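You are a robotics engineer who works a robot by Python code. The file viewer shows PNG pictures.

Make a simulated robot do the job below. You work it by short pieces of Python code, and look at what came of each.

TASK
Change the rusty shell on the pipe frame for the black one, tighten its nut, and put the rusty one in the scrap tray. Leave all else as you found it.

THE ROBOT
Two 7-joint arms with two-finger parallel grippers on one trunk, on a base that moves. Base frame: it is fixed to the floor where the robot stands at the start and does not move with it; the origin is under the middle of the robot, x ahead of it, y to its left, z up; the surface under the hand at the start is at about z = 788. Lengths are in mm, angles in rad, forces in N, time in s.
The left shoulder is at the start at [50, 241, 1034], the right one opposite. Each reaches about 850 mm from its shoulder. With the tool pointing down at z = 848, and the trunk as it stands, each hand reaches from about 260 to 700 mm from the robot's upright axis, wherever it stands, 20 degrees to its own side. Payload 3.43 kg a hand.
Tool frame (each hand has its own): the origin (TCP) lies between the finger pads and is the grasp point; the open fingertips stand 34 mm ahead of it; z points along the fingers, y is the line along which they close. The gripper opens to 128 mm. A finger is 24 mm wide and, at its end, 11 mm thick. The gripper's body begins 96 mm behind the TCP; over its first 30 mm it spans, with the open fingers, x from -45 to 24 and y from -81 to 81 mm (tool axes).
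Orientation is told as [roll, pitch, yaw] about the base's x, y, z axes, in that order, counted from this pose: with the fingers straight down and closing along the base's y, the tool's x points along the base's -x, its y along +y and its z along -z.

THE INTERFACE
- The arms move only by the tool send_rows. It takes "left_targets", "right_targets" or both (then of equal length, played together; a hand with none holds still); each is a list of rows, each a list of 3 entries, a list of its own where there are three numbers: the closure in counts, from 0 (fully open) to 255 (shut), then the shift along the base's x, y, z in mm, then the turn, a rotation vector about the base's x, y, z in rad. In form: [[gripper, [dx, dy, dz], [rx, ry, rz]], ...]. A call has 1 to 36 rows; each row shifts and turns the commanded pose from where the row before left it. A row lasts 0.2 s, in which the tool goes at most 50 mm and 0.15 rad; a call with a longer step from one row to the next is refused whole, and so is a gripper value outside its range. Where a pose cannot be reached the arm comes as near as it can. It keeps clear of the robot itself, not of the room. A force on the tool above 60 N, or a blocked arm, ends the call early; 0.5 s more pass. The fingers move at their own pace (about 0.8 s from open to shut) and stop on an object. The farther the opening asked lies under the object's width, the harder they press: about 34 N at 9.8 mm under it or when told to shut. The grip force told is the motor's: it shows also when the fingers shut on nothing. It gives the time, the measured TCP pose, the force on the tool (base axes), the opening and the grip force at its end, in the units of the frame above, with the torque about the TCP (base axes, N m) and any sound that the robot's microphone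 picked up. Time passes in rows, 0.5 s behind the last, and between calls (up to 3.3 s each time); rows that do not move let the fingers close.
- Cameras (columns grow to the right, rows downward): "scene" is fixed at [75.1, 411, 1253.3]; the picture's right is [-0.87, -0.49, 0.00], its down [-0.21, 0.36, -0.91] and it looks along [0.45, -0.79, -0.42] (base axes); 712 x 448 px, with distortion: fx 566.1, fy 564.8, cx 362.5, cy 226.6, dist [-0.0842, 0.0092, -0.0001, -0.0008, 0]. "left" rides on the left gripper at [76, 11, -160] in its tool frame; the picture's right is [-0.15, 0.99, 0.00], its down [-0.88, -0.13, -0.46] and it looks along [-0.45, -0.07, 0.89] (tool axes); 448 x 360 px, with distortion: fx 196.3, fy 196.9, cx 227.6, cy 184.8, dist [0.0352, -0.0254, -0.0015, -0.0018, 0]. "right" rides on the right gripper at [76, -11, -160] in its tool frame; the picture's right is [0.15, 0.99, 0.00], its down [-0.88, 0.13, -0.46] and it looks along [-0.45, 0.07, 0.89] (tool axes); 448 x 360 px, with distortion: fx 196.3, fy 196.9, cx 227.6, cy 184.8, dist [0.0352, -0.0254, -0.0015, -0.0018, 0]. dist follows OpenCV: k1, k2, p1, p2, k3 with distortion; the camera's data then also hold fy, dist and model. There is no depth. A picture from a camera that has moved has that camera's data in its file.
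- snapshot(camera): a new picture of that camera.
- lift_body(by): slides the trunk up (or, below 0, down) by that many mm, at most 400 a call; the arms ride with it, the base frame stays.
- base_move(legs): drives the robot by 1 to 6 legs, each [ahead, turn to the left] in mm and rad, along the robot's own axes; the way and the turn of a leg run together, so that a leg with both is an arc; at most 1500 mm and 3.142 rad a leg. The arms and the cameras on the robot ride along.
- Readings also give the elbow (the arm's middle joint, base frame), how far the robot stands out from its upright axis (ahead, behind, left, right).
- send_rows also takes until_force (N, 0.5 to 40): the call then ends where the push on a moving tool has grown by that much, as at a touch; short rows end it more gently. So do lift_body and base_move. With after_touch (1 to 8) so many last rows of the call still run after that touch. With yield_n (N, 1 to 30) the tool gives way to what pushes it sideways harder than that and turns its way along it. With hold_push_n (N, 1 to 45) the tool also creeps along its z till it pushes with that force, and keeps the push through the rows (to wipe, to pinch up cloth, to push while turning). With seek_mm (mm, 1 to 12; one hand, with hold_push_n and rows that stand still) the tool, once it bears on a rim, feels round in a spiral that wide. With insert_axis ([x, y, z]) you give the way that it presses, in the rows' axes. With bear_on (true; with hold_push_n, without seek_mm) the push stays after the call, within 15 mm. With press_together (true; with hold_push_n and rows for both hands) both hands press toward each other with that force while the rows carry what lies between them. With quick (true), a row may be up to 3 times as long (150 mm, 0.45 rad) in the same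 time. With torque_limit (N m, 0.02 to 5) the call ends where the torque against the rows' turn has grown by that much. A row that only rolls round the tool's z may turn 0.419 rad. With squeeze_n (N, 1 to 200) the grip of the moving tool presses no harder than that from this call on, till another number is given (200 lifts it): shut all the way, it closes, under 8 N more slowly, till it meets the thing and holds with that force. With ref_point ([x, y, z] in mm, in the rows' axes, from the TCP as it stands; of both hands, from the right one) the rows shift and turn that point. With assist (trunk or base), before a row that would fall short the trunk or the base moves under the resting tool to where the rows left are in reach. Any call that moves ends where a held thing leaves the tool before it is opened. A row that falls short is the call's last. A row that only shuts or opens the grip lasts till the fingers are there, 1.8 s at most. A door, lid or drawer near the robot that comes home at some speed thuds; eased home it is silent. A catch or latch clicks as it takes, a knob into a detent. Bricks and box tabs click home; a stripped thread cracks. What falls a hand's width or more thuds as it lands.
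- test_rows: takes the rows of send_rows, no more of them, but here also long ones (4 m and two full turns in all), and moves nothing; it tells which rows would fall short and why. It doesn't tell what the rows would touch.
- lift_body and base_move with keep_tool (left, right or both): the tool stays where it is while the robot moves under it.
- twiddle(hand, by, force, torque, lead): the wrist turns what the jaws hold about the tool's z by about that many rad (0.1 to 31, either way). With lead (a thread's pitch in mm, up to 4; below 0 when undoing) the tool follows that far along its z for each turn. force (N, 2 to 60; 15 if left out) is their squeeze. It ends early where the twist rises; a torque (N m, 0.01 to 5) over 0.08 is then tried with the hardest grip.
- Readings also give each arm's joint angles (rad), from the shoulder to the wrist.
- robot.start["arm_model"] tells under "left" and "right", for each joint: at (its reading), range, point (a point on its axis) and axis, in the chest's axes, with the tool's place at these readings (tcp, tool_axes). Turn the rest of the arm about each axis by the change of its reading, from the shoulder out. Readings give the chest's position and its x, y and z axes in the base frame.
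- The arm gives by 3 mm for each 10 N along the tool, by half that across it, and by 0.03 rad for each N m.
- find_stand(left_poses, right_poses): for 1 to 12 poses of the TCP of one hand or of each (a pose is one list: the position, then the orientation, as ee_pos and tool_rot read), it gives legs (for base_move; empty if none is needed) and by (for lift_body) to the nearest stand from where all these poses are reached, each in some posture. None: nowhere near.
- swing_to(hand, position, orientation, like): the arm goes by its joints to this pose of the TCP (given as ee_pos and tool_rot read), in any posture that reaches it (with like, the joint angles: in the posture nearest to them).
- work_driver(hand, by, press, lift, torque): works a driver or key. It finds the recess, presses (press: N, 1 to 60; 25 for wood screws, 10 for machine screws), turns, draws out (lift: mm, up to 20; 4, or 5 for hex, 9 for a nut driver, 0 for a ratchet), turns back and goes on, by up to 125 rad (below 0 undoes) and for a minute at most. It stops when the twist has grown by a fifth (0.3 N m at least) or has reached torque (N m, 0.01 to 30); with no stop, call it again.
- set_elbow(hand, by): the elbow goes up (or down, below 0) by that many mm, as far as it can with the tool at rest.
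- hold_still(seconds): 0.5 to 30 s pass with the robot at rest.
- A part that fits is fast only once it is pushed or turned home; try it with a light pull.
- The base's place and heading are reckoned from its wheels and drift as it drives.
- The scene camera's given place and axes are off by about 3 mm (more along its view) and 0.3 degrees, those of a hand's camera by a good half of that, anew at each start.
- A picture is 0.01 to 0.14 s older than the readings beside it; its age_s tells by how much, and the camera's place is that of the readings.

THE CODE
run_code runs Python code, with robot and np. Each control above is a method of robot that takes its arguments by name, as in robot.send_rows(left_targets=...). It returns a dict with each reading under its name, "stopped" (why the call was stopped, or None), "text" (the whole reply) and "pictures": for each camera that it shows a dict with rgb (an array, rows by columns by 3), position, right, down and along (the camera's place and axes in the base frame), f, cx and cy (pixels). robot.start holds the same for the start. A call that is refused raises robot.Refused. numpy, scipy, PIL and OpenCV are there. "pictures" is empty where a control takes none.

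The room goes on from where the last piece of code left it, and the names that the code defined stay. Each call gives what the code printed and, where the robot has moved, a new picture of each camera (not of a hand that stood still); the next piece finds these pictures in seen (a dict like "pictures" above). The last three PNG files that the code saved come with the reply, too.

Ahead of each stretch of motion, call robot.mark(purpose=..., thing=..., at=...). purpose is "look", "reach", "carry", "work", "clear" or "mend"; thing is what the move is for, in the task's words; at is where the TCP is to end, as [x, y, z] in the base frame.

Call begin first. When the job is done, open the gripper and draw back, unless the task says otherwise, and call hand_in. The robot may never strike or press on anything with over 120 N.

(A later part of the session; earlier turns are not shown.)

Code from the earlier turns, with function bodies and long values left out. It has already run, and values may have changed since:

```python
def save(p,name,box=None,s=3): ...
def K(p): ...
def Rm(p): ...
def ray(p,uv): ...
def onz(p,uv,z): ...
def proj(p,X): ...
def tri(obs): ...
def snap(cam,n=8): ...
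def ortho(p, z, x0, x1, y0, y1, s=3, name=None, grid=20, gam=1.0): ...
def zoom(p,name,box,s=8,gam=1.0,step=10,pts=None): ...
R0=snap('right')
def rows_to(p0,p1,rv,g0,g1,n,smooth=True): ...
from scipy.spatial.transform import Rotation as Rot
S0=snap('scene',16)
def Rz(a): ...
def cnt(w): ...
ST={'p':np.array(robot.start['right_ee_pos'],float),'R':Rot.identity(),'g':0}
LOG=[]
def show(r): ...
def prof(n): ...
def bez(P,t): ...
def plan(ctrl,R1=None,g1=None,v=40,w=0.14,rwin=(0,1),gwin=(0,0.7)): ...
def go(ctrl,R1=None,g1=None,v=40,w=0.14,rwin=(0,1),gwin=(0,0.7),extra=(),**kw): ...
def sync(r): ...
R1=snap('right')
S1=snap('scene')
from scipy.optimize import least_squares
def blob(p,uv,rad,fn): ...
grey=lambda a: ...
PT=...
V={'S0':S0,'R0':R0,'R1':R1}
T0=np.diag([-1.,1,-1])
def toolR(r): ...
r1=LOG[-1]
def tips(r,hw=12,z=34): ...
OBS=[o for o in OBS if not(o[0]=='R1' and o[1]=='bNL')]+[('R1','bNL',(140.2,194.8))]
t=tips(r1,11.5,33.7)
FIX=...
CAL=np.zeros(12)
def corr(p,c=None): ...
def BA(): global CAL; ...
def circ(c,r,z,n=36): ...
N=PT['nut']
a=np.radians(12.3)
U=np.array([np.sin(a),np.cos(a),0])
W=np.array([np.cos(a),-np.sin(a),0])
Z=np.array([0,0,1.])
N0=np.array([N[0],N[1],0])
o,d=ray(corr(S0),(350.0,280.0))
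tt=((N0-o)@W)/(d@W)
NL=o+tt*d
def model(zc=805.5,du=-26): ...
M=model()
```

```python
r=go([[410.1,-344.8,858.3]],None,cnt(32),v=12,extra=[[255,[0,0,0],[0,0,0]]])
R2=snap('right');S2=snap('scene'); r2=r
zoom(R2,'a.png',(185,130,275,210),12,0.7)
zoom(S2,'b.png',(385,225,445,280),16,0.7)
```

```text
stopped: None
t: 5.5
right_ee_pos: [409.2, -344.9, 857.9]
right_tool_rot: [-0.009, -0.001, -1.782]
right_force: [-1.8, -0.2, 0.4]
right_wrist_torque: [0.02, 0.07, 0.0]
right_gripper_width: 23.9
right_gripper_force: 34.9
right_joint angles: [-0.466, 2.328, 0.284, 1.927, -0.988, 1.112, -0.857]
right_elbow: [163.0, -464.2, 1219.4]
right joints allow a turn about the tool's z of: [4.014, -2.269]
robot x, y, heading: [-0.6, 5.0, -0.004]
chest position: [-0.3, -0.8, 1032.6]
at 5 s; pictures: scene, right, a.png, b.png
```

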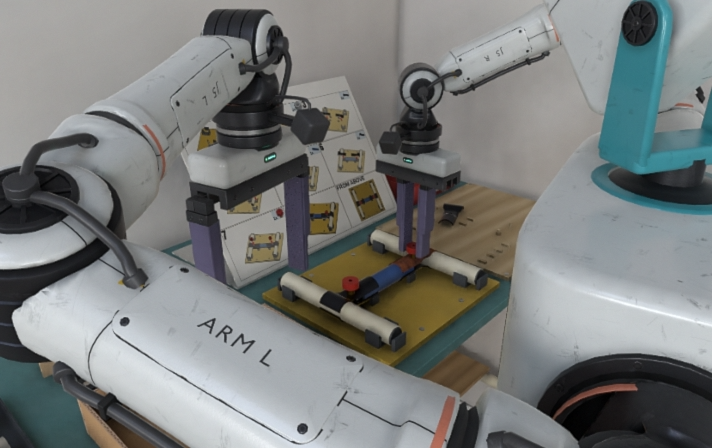

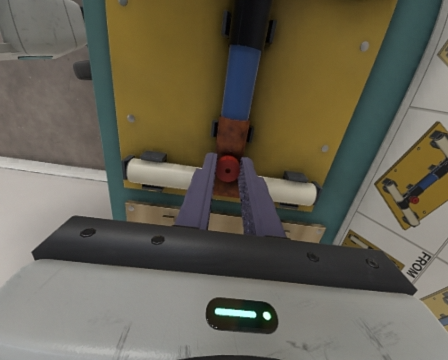

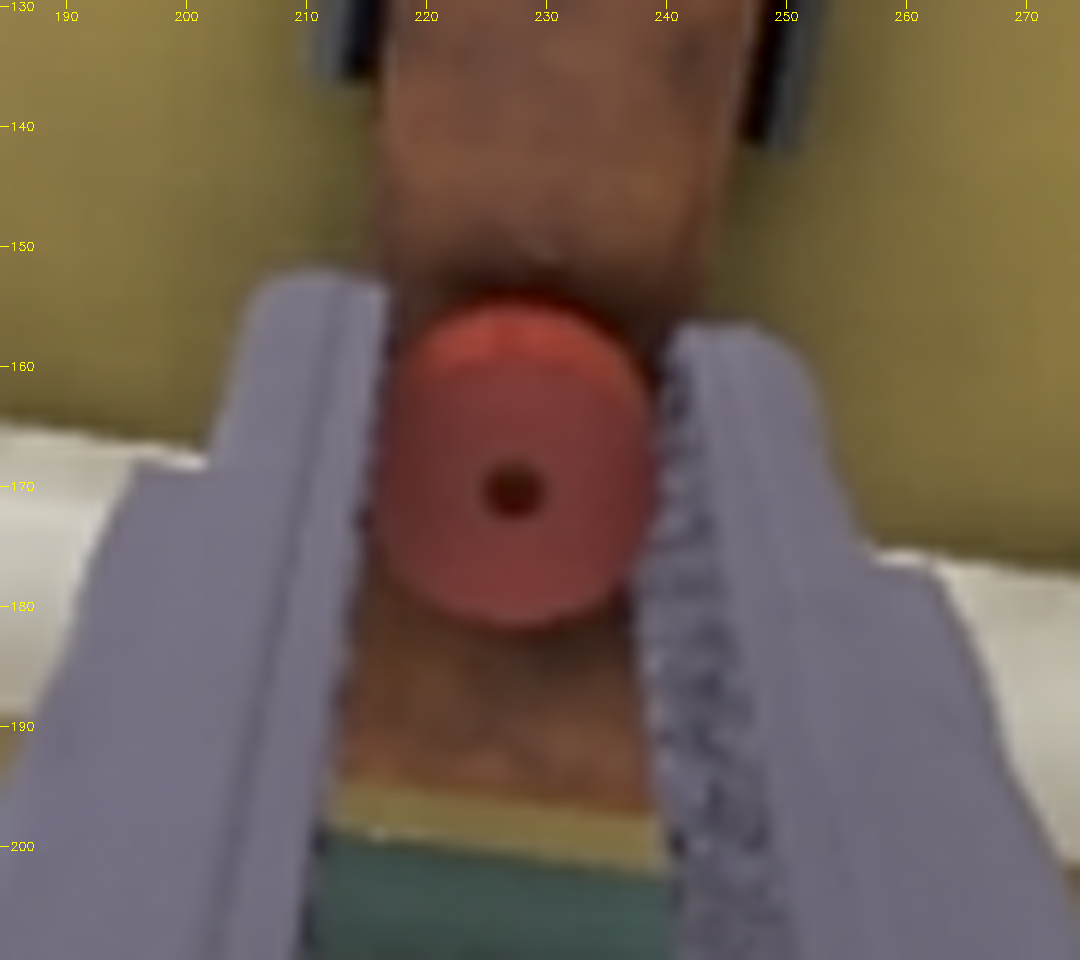

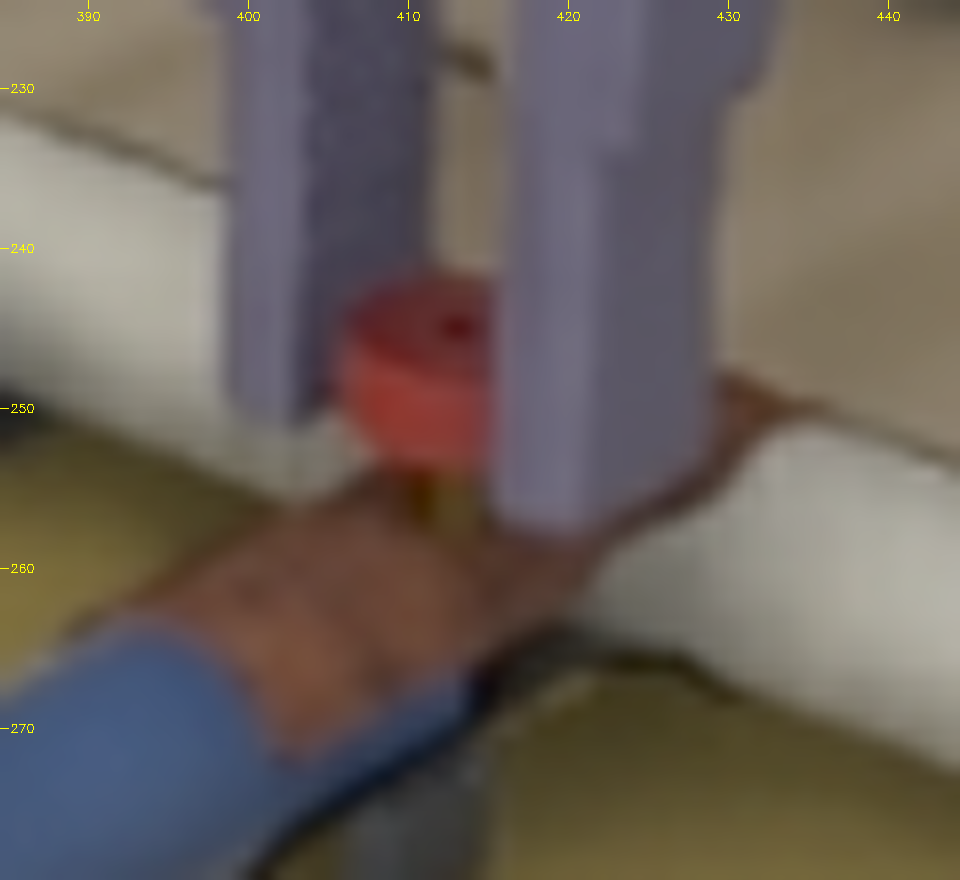

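```python
def intool(r,X): return toolR(r).T@(np.array(X)-np.array(r['right_ee_pos']))
print(onz(corr(R2),(227.25,170.4),835.1), intool(r2,onz(corr(R2),(227.25,170.4),835.1)))
robot.mark(purpose='work',thing="the rusty shell's nut",at=[409.5,-345.1,866])
r=go([ST['p']],Rz(-1.70),255,w=0.05,torque_limit=1.0)
print(r['right_wrist_torque'])
if not r['stopped']:
    r=go([ST['p']],Rz(-0.25),255,w=0.25,torque_limit=1.0)
R3=snap('right');S3=snap('scene'); r3=r
zoom(R3,'a.png',(185,130,275,210),12,0.7)
zoom(S3,'b.png',(385,225,445,280),16,0.7)
```

```text
[ 410.58855958 -345.04385099  835.1       ] [ 0.17323884  1.59300085 22.78642419]
stopped: None
t: 6.1
right_ee_pos: [409.0, -344.8, 857.9]
right_tool_rot: [0.0, 0.0, -1.708]
right_force: [-0.4, 0.1, 0.2]
right_wrist_torque: [0.07, 0.14, -0.2]
right_gripper_width: 23.9
right_gripper_force: 34.2
right_joint angles: [-0.464, 2.316, 0.291, 1.934, -1.005, 1.115, -0.916]
right_elbow: [164.3, -466.2, 1216.8]
right joints allow a turn about the tool's z of: [4.014, -2.094]
robot x, y, heading: [-0.6, 5.0, -0.004]
chest position: [-0.2, -0.9, 1032.6]
[0.07, 0.14, -0.2]
stopped: None
t: 8.0
right_ee_pos: [410.3, -343.9, 858.5]
right_tool_rot: [0.001, 0.001, -0.246]
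right_force: [-0.1, 0.4, 0.7]
right_wrist_torque: [-0.02, 0.02, 0.01]
right_gripper_width: 23.9
right_gripper_force: 33.8
right_joint angles: [-0.564, 2.162, 0.49, 1.934, -1.148, 1.267, -2.293]
right_elbow: [159.5, -494.4, 1178.4]
right joints allow a turn about the tool's z of: [5.585, -0.698]
robot x, y, heading: [-0.6, 5.0, -0.004]
chest position: [-0.2, -0.8, 1032.6]
at 8 s; pictures: scene, right, a.png, b.png
```

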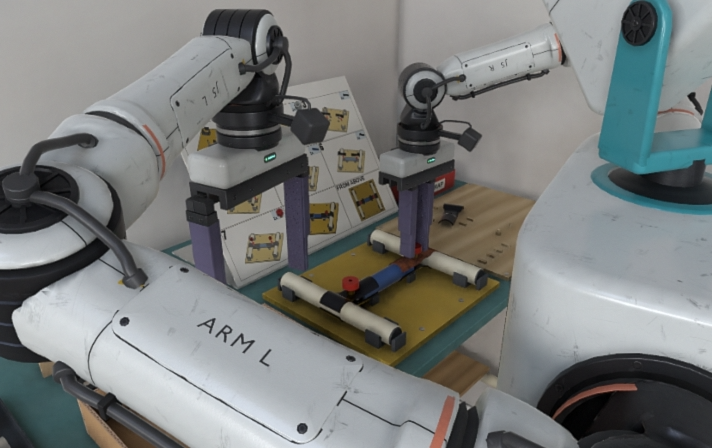

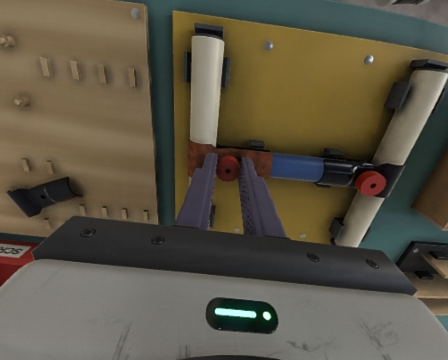

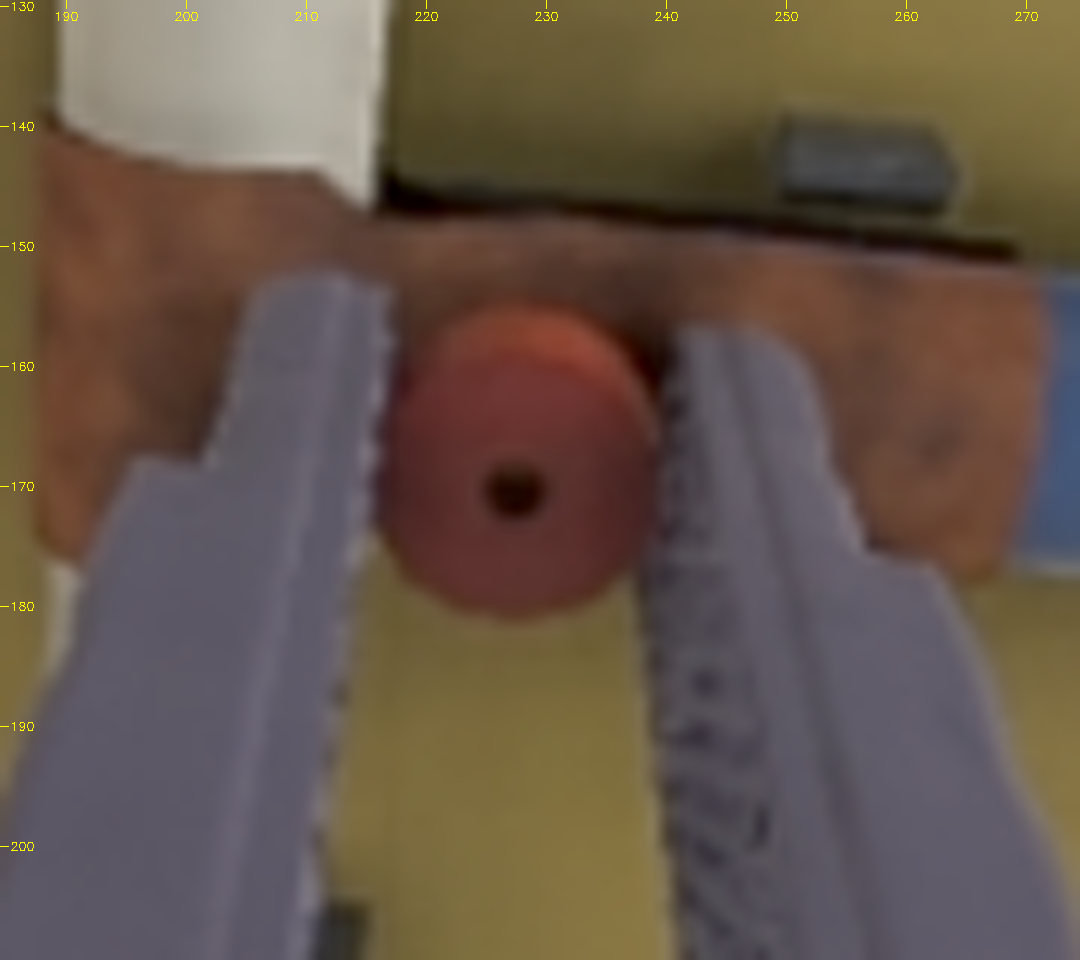

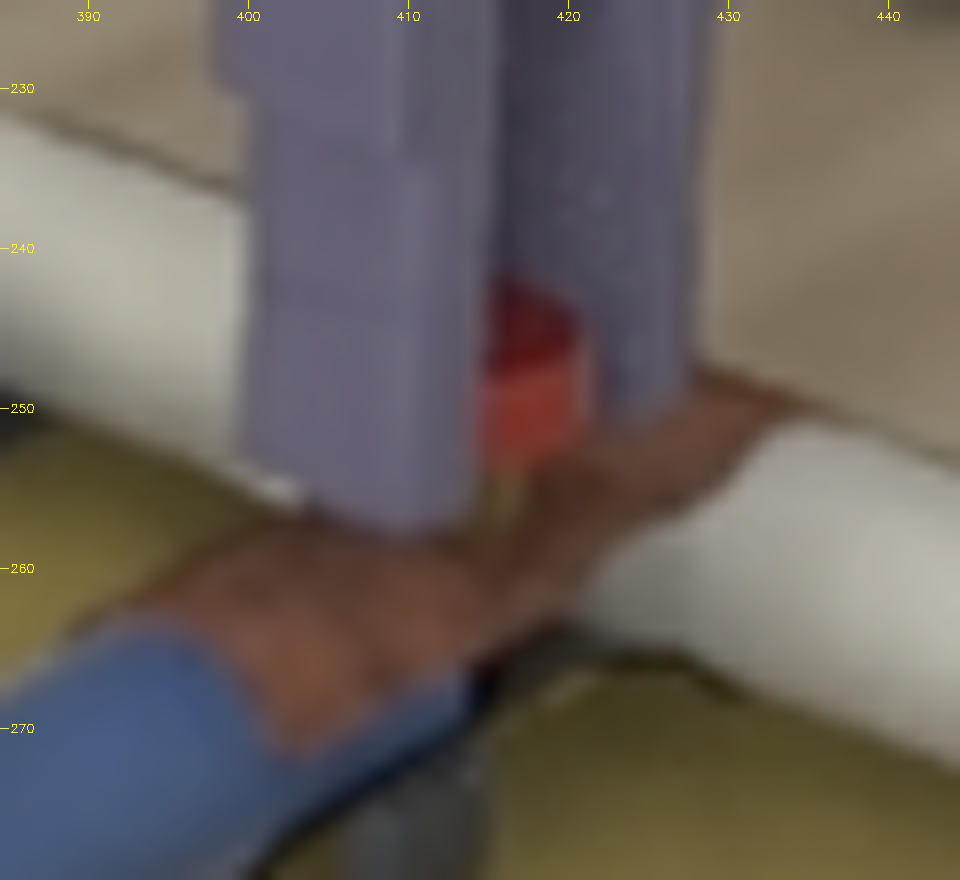

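```python
r=robot.twiddle(hand='right',by=-19,force=15,lead=-1.0); show(r); sync(r)
R4=snap('right');S4=snap('scene'); r4=r
zoom(R4,'a.png',(185,130,275,210),12,0.7)
zoom(S4,'b.png',(385,225,445,280),16,0.7)
zoom(R3,'c.png',(0,20,130,260),5,0.7)
```

```text
stopped: None
t: 53.1
right_ee_pos: [410.3, -344.5, 861.7]
right_tool_rot: [0.005, -0.012, -0.096]
right_force: [0.5, 0.4, -0.1]
right_mean force: [0.08, 0.31, -1.95]
right_wrist_torque: [0.04, 0.0, -0.01]
right_gripper_width: 38.1
right_gripper_force: 0.1
right_joint angles: [-0.574, 2.129, 0.532, 1.941, -1.176, 1.297, -2.429]
right_elbow: [156.3, -499.6, 1168.7]
robot x, y, heading: [-0.6, 5.0, -0.004]
chest position: [-0.2, -0.8, 1032.7]
fingers rolled: -19.007
strokes: 7
at 53 s; pictures: scene, right, a.png, b.png, c.png
```

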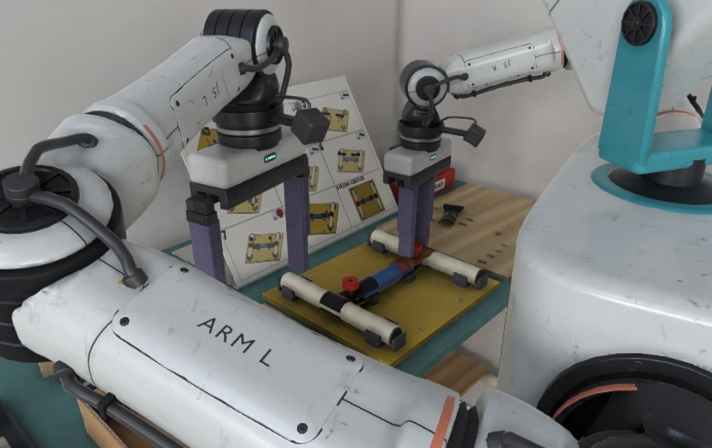

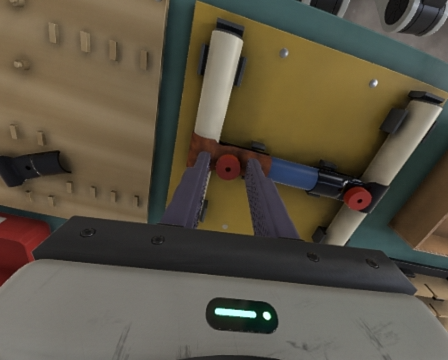

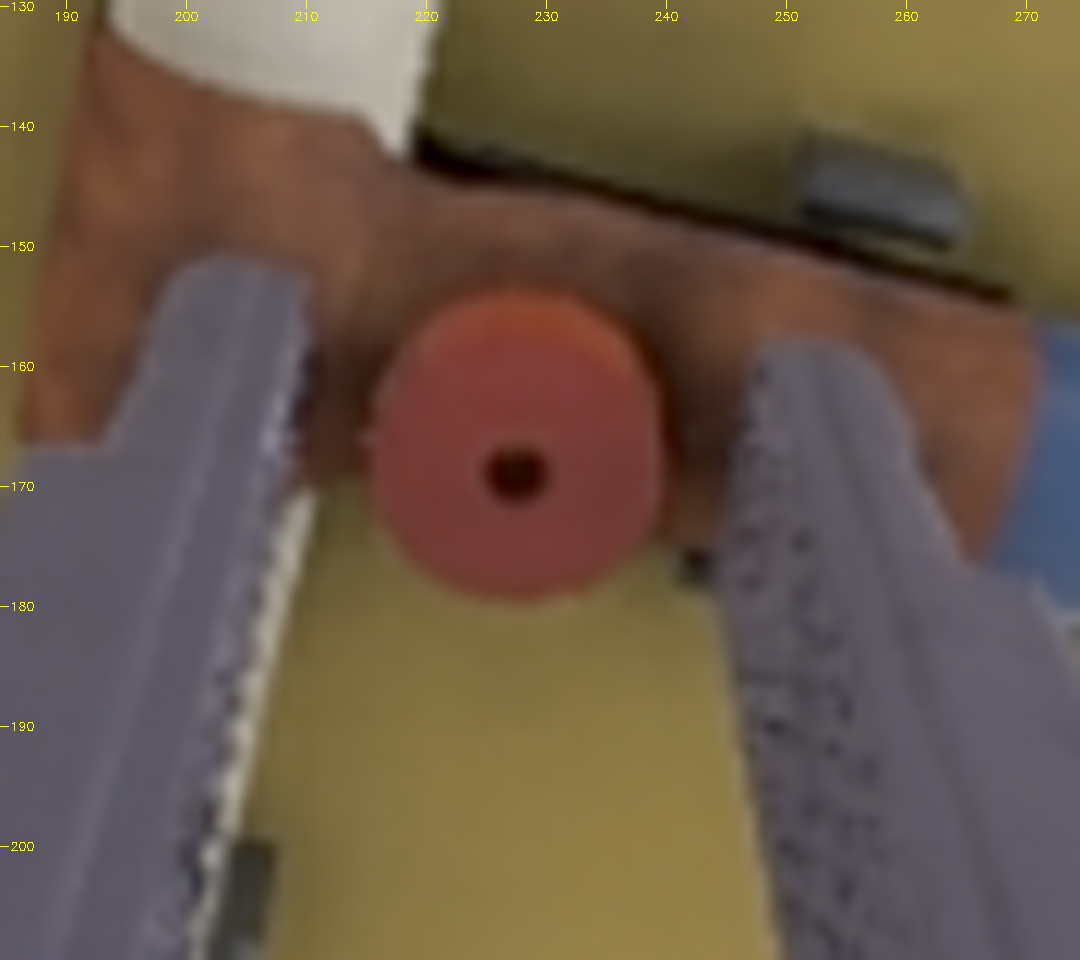

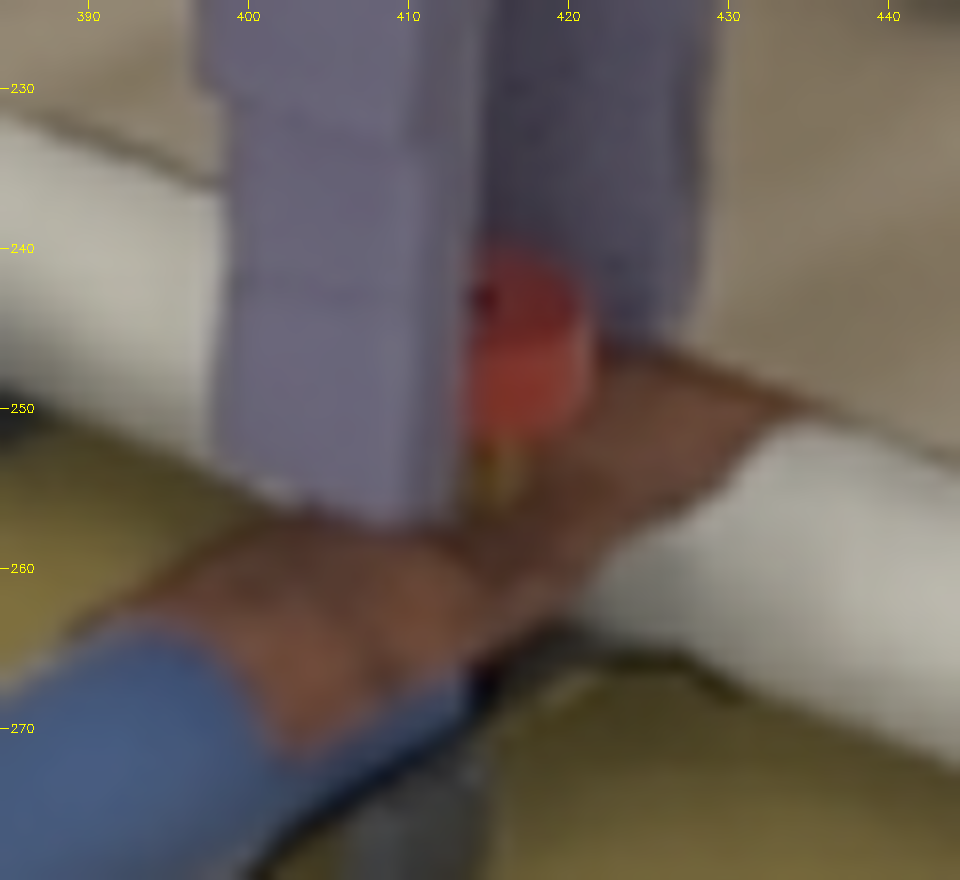

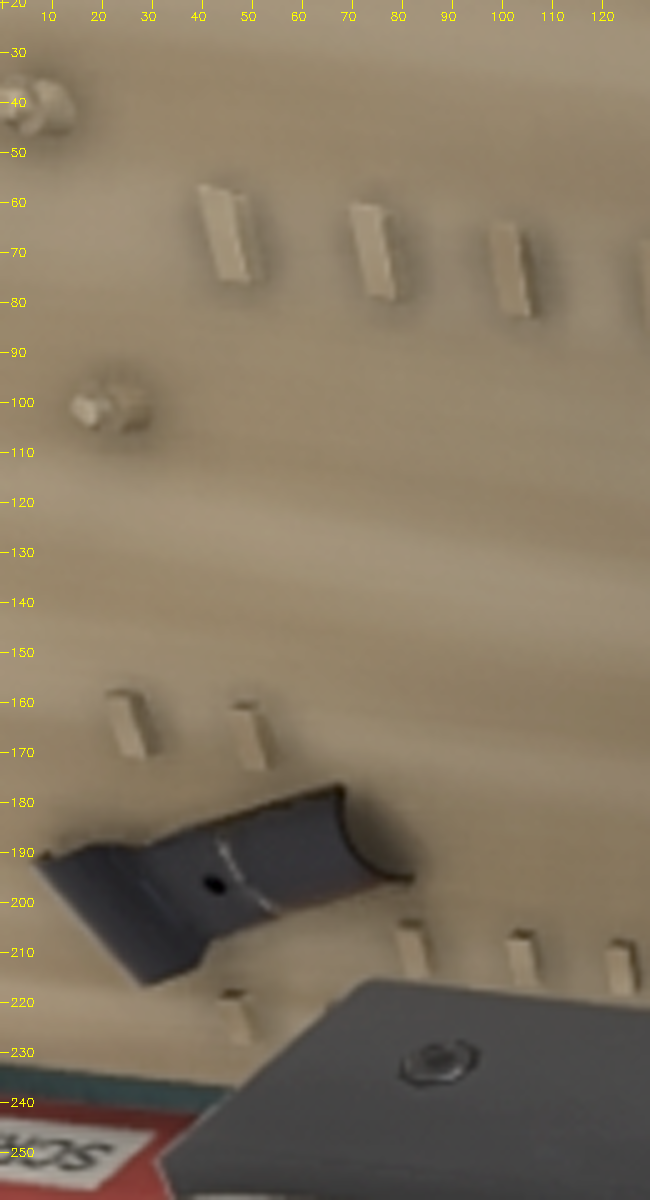

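```python
r=robot.twiddle(hand='right',by=-31,force=15,lead=-1.0); show(r); sync(r)
R5=snap('right');S5=snap('scene'); r5=r
zoom(R5,'a.png',(185,130,275,210),12,0.7)
zoom(S5,'b.png',(385,215,445,275),16,0.7)
```

```text
stopped: it has come off its thread and is still held
t: 85.7
right_ee_pos: [409.2, -346.0, 869.1]
right_tool_rot: [0.011, -0.013, 0.088]
right_force: [-0.2, -0.2, -0.4]
right_wrist_torque: [0.03, 0.0, -0.03]
right_gripper_width: 24.0
right_gripper_force: 12.5
right_joint angles: [-0.569, 2.114, 0.555, 1.932, -1.166, 1.328, -2.62]
right_elbow: [156.3, -500.5, 1167.3]
robot x, y, heading: [-0.6, 5.0, -0.004]
chest position: [-0.2, -0.8, 1032.6]
fingers rolled: -12.741
strokes: 5
stopped: it has come off its thread and is still held
at 86 s; pictures: scene, right, a.png, b.png
```

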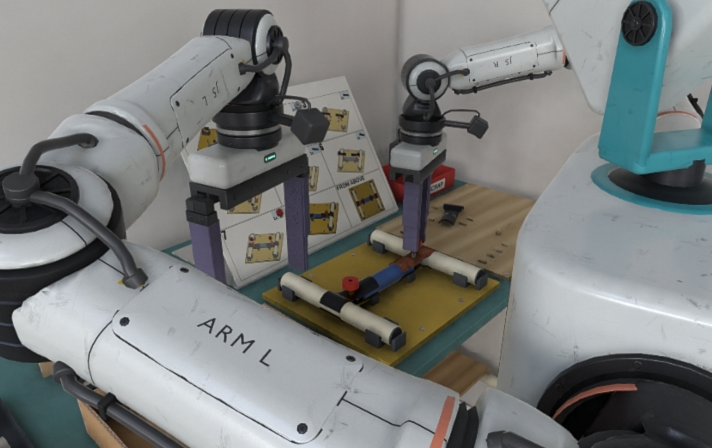

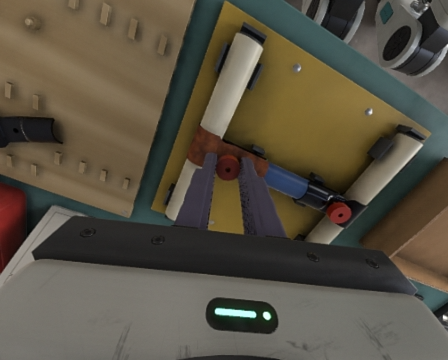

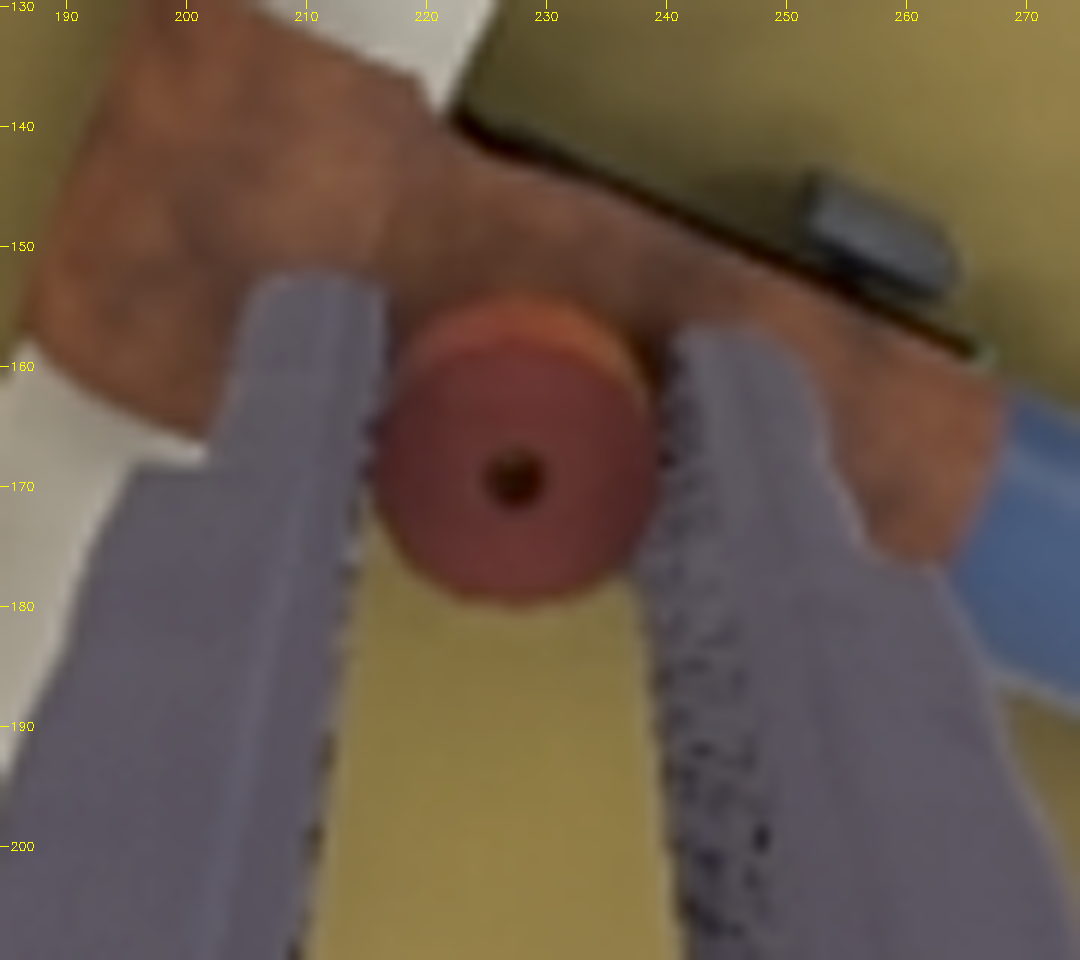

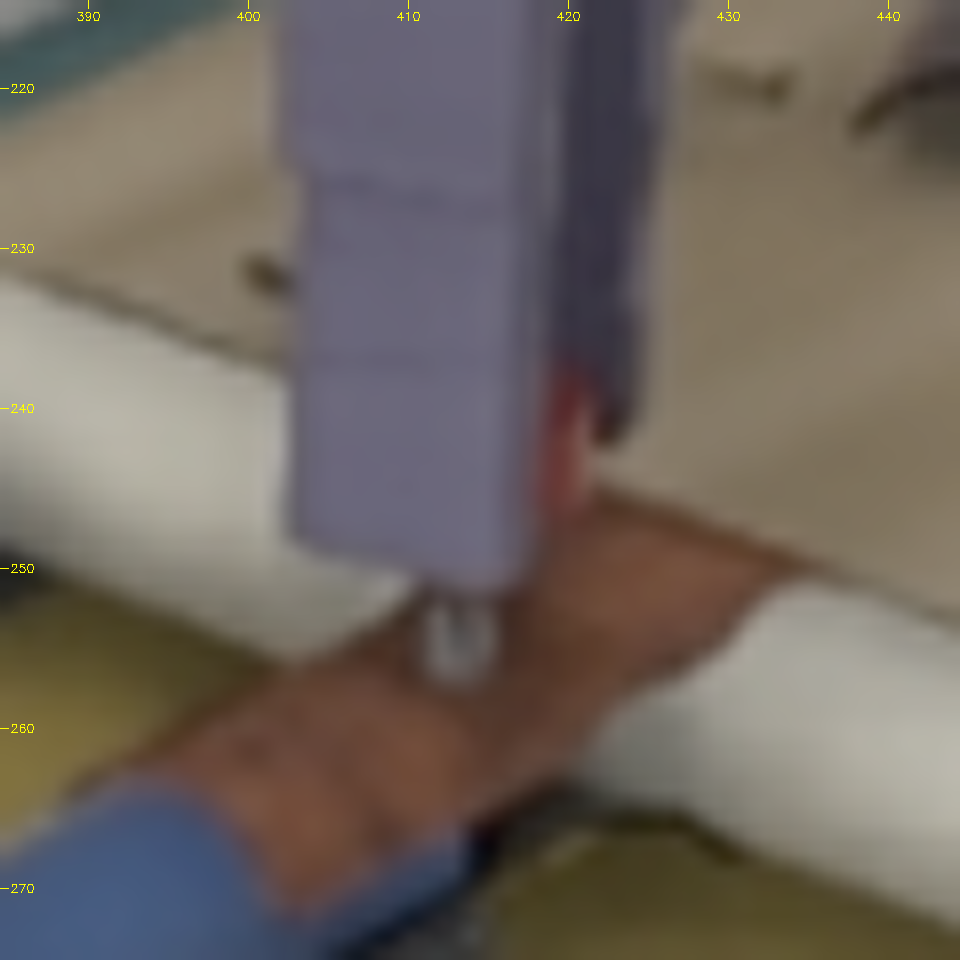

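```python
def addview(vn,p,names,rad=6):
    V[vn]=p
    for n in names:
        uv=proj(corr(p),PT[n])[0]; b=blob(p,uv,rad,grey)
        ok=np.hypot(*(uv-b))<2.5; print(vn,n,uv.round(1),np.array(b),ok)
        if ok: OBS.append((vn,n,b))
addview('R2',R2,['sNR','sFR','sFL']);addview('R3',R3,['sNR','sNL']);addview('R4',R4,['sNR','sNL']);addview('R4',R4,['sFR'],4);addview('R5',R5,['sNR','sNL'])
OBS+=[('R2','nut',(227.25,170.4))]
PT['hole']=[437.6,-587.4,796]; OBS+=[('S0','hole',(450.7,212.8)),('R0','hole',(108.3,166.7)),('R3','hole',(42.4,196.5))]
dark=lambda a:-a.sum(-1)
BA()
print(tri([(corr(S0),(509.8,222.3)),(corr(R0),(92.3,96.3))]),tri([(corr(S0),(498.2,229)),(corr(R0),(121.6,107.6)),(corr(R3),(17,101.5))]))
print('pin base',onz(corr(S0),(509.3,226.3),786))
def enh(p,name,box,s=20,pts=None):
    q=dict(p); x0,y0,x1,y1=box; a=p['rgb'].astype(float); c=a[y0:y1,x0:x1].mean(-1); lo,hi=c.min(),c.max()
    g=np.clip((a.mean(-1)-lo)/(hi-lo)*255,0,255).astype(np.uint8); q['rgb']=np.dstack([g,g,g]); return zoom(q,name,box,s,1.0,5,pts)
enh(R0,'a.png',(80,80,135,120))
enh(S0,'b.png',(490,215,516,240),30)
zoom(R4,'c.png',(0,140,90,200),12,0.6)
```

```text
R2 sNR [129.5 118.2] [130.41 118.01] True
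R2 sFR [323.6 148.8] [324.5  148.13] True
R2 sFL [362.8  46.4] [364.09  45.88] True
R3 sNR [268.6  42.6] [268.18  45.25] False
R3 sNL [369.6  56.9] [369.02  59.2 ] True
R4 sNR [282.7  51.5] [283.88  52.55] True
R4 sNL [372.7  82.1] [373.47  82.88] True
R4 sFR [223.8 226.6] [224.51 226.19] True
R5 sNR [297.4  66.1] [296.71  67.7 ] True
R5 sNL [370.  110.5] [368.8  111.44] True
cost 77.45404191693586 65
[ 7.9560e-01  9.1980e-01  2.8889e+00  4.6000e-03  1.6000e-03  1.4000e-03
 -8.6080e-01  9.5500e-02  6.0680e-01  8.0000e-04 -1.5000e-03 -1.9000e-03]
sNR [ 306.6 -295.7  789.8] [0.4 0.3 0.6]
sNL [ 327.6 -198.1  789.8] [0.4 0.5 0.6]
sFR [ 524.5 -343.5  789.6] [0.4 0.4 0.6]
sFL [ 546.1 -245.9  789.7] [0.5 0.5 0.6]
bNL [ 270.8 -413.   787. ] [0.4 0.5 0.8]
nut [ 410.  -344.9  835.2] [0.3 0.3 0.6]
hole [ 441.4 -592.   791.7] [0.7 1.1 1.2]
(array([ 319.7, -599.4,  794.9]), [0.8, 0.8]) (array([ 329.6, -554.5,  796.7]), [0.4, 0.7, 0.6])
pin base [ 320.59957413 -599.80834262  786.        ]
at 86 s; pictures: a.png, b.png, c.png
```

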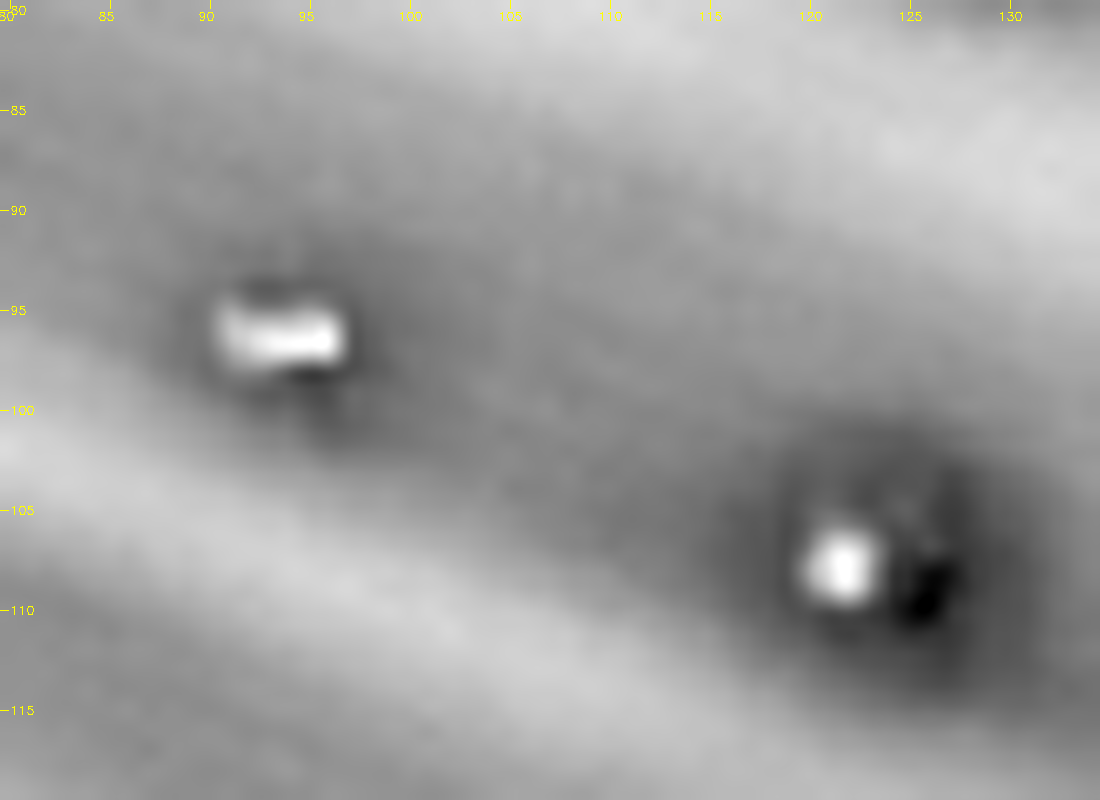

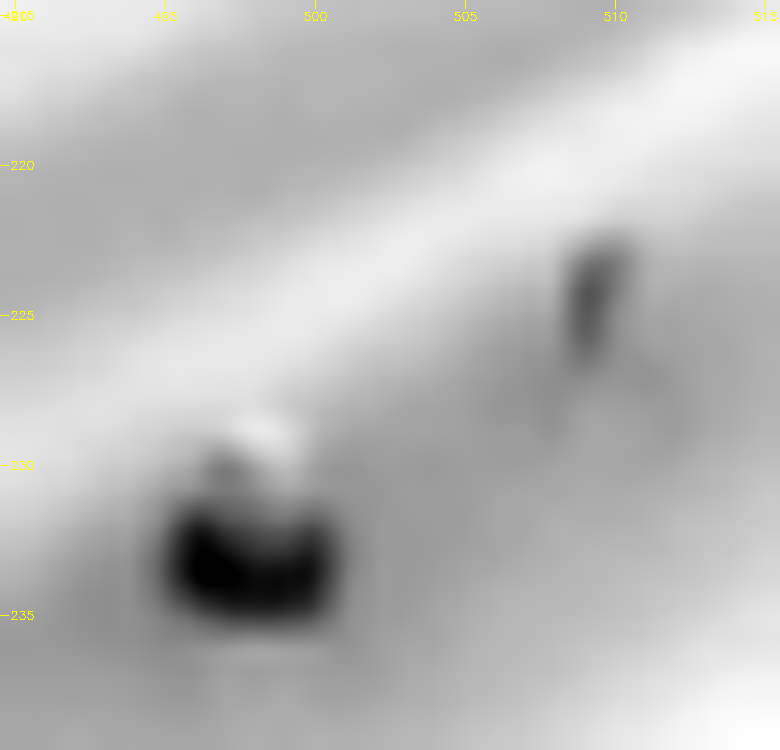

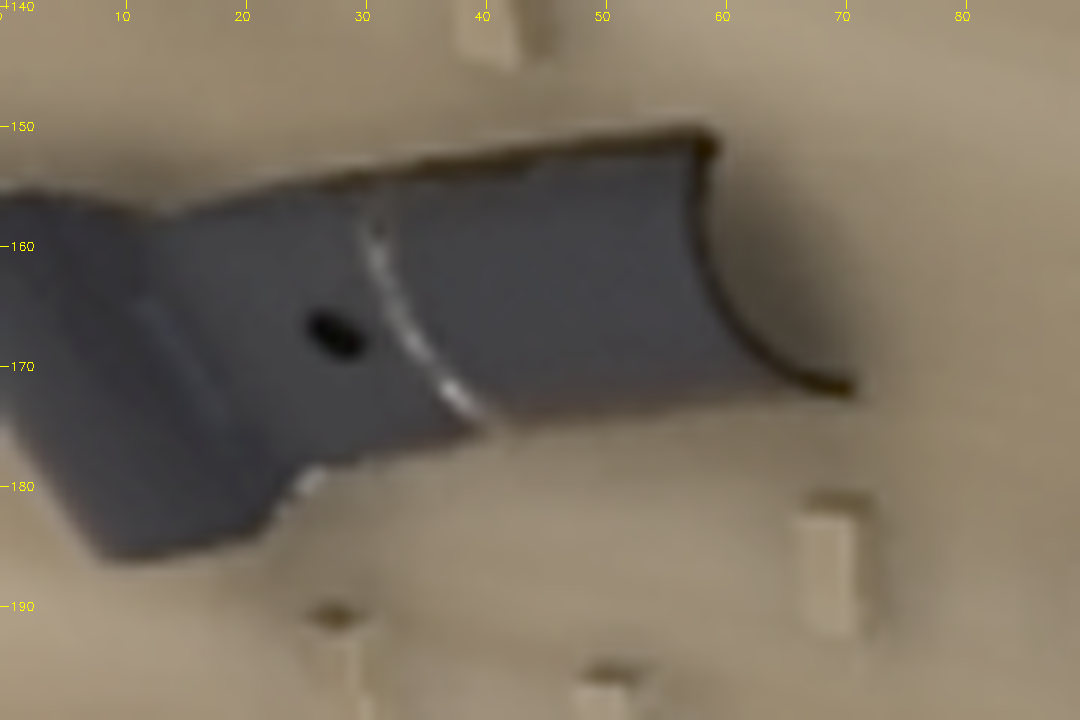

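```python
robot.mark(purpose='carry',thing="the nut, to its parking pin",at=[319.7,-599.4,831])
c=[[409.2,-346,925],[409.2,-346,945],[320,-599.4,940],[320,-599.4,884]]
rows=plan(c,Rz(-1.33),255,v=36,rwin=(0.05,0.97))[0]
print(len(rows),robot.test_rows(right_targets=rows)['text'])
ST['g']=255
r=go(c,Rz(-1.33),255,v=36,rwin=(0.05,0.97),squeeze_n=20)
R6=snap('right');S6=snap('scene'); r6=r
zoom(R6,'a.png',(185,115,275,195),12,0.7)
zoom(S6,'b.png',(480,180,540,240),16,0.7)
```

```text
13 every row is in reach
stopped: None
t: 89.0
right_ee_pos: [319.9, -598.7, 884.5]
right_tool_rot: [-0.002, -0.001, -1.331]
right_force: [0.0, -0.4, 0.1]
right_wrist_torque: [0.0, 0.01, 0.02]
right_gripper_width: 24.4
right_gripper_force: 19.4
right_joint angles: [-0.501, 1.429, 0.918, 1.588, -1.7, 1.984, -1.916]
right_elbow: [47.8, -550.1, 1003.1]
right joints allow a turn about the tool's z of: [4.887, -1.047]
robot x, y, heading: [-0.6, 5.0, -0.004]
chest position: [-0.9, 0.7, 1034.0]
at 89 s; pictures: scene, right, a.png, b.png
```

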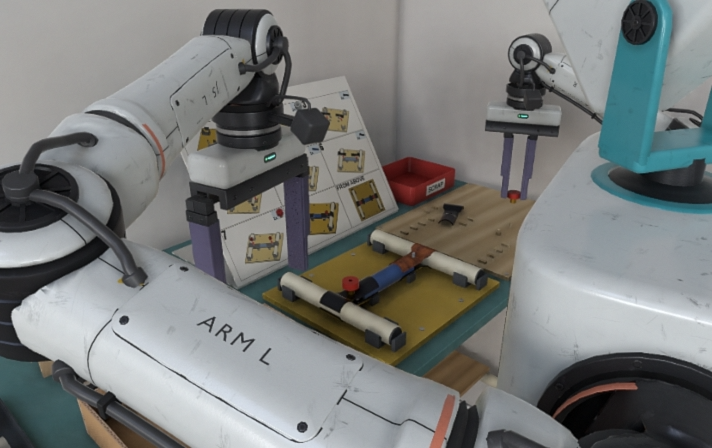

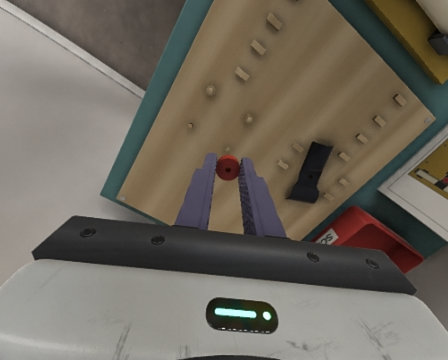

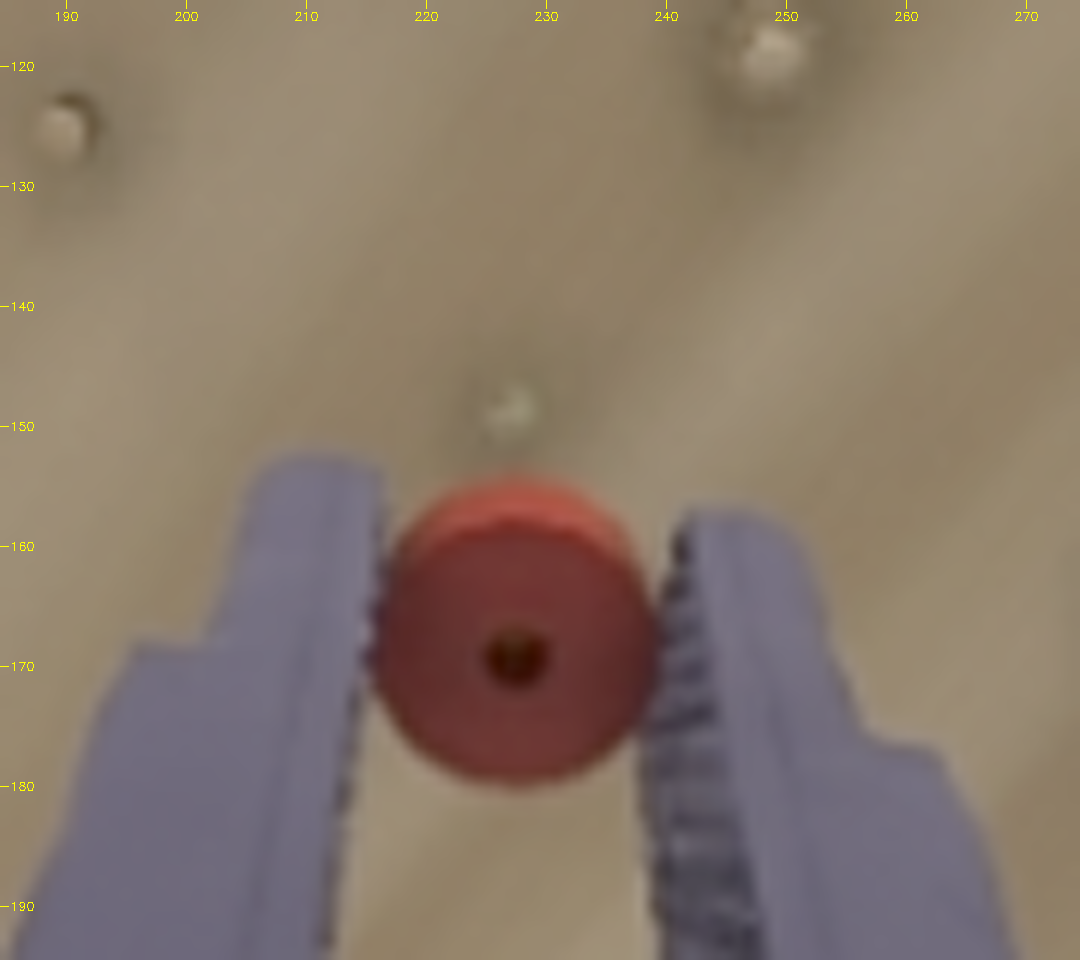

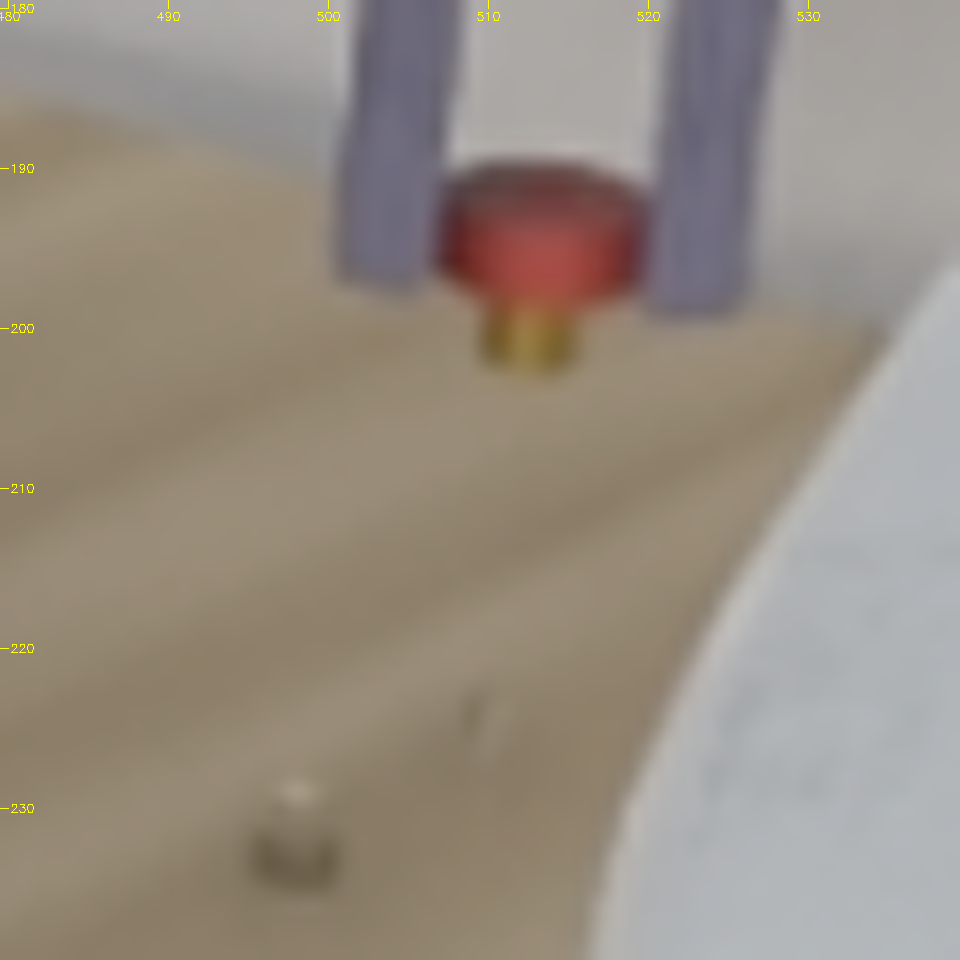

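```python
bright=lambda a:a.sum(-1)
V['R6']=R6;V['S6']=S6
pin6=blob(R6,(227,149),3,bright); peg6=blob(R6,(248.8,118.6),3.5,bright); h6=blob(R6,(227.4,169.3),4,dark)
hb=blob(R6,proj(corr(R6),PT['hole'])[0],4,dark)
print(pin6,peg6,h6,hb,proj(corr(R6),PT['hole']))
PT['pin']=[319.7,-599.4,795];PT['peg']=[329.6,-554.5,796.7]
OBS+=[('R6','pin',(226.9,149.2)),('R0','pin',(91.8,96.2)),('S0','pin',(510.2,222.0)),('R6','peg',(248.9,118.9)),('R0','peg',(121.6,107.8)),('S0','peg',(498.2,228.9)),('R3','peg',(17,101.5)),('R6','hole',hb)]
BA()
def held(p,r,uv,zt):
    o,d=ray(corr(p),uv); o=intool(r,o); d=toolR(r).T@d; return o+d*(zt-o[2])/d[2]
print('nut in tool',held(R6,r6,h6,23.2))
X,_=tri([(corr(R6),h6),(corr(S6),(513.4,191.7))]); print(X,_,intool(r6,X))
print('pin in tool',intool(r6,onz(corr(R6),(226.9,149.2),PT['pin'][2])),onz(corr(R6),(226.9,149.2),PT['pin'][2]))
M=np.vstack([circ(X,12.2,X[2]),circ(X,12.2,X[2]-10),circ(X,5.5,X[2]-22,12),circ(PT['pin'],2,PT['pin'][2],8),circ(PT['pin'],2,785.5,8)])
zoom(S6,'b.png',(485,180,535,235),18,0.7,pts=proj(corr(S6),M))
enh(R6,'a.png',(217,140,237,153),40,pts=proj(corr(R6),M))
zoom(S6,'c.png',(385,230,445,285),16,0.7)
```

```text
(np.float64(227.31), np.float64(148.66)) (np.float64(248.92), np.float64(118.72)) (np.float64(227.61), np.float64(169.58)) (np.float64(310.24), np.float64(176.21)) [[310.65187303 175.87392506]]
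cost 88.59675737340625 75
[-1.2651e+00  1.1036e+00  6.9990e-01  4.4000e-03 -5.0000e-04  1.2000e-03
 -6.1360e-01  5.2500e-02  3.9680e-01  8.0000e-04 -7.0000e-04 -2.7000e-03]
sNR [ 306.4 -295.5  789.6] [0.3 0.3 0.6]
sNL [ 327.6 -197.8  789.6] [0.4 0.4 0.6]
sFR [ 524.6 -343.7  789.5] [0.4 0.4 0.6]
sFL [ 546.4 -245.9  789.5] [0.5 0.4 0.6]
bNL [ 270.5 -413.   786.8] [0.4 0.4 0.7]
nut [ 410.  -344.9  835.1] [0.3 0.3 0.6]
hole [ 441.2 -592.4  791.7] [0.5 0.6 0.9]
pin [ 318.2 -599.2  796.3] [0.4 0.6 1.1]
peg [ 328.8 -554.4  797.1] [0.4 0.5 0.8]
nut in tool [-0.78784943 -1.17622012 23.2       ]
[ 319.6 -600.6  858.9] [0.3, 0.3] [-1.74878178 -0.69147003 25.60319573]
pin in tool [ 0.20276711 -2.05495206 88.16801274] [ 317.70534244 -599.11861652  796.33611482]
at 89 s; pictures: b.png, a.png, c.png
```

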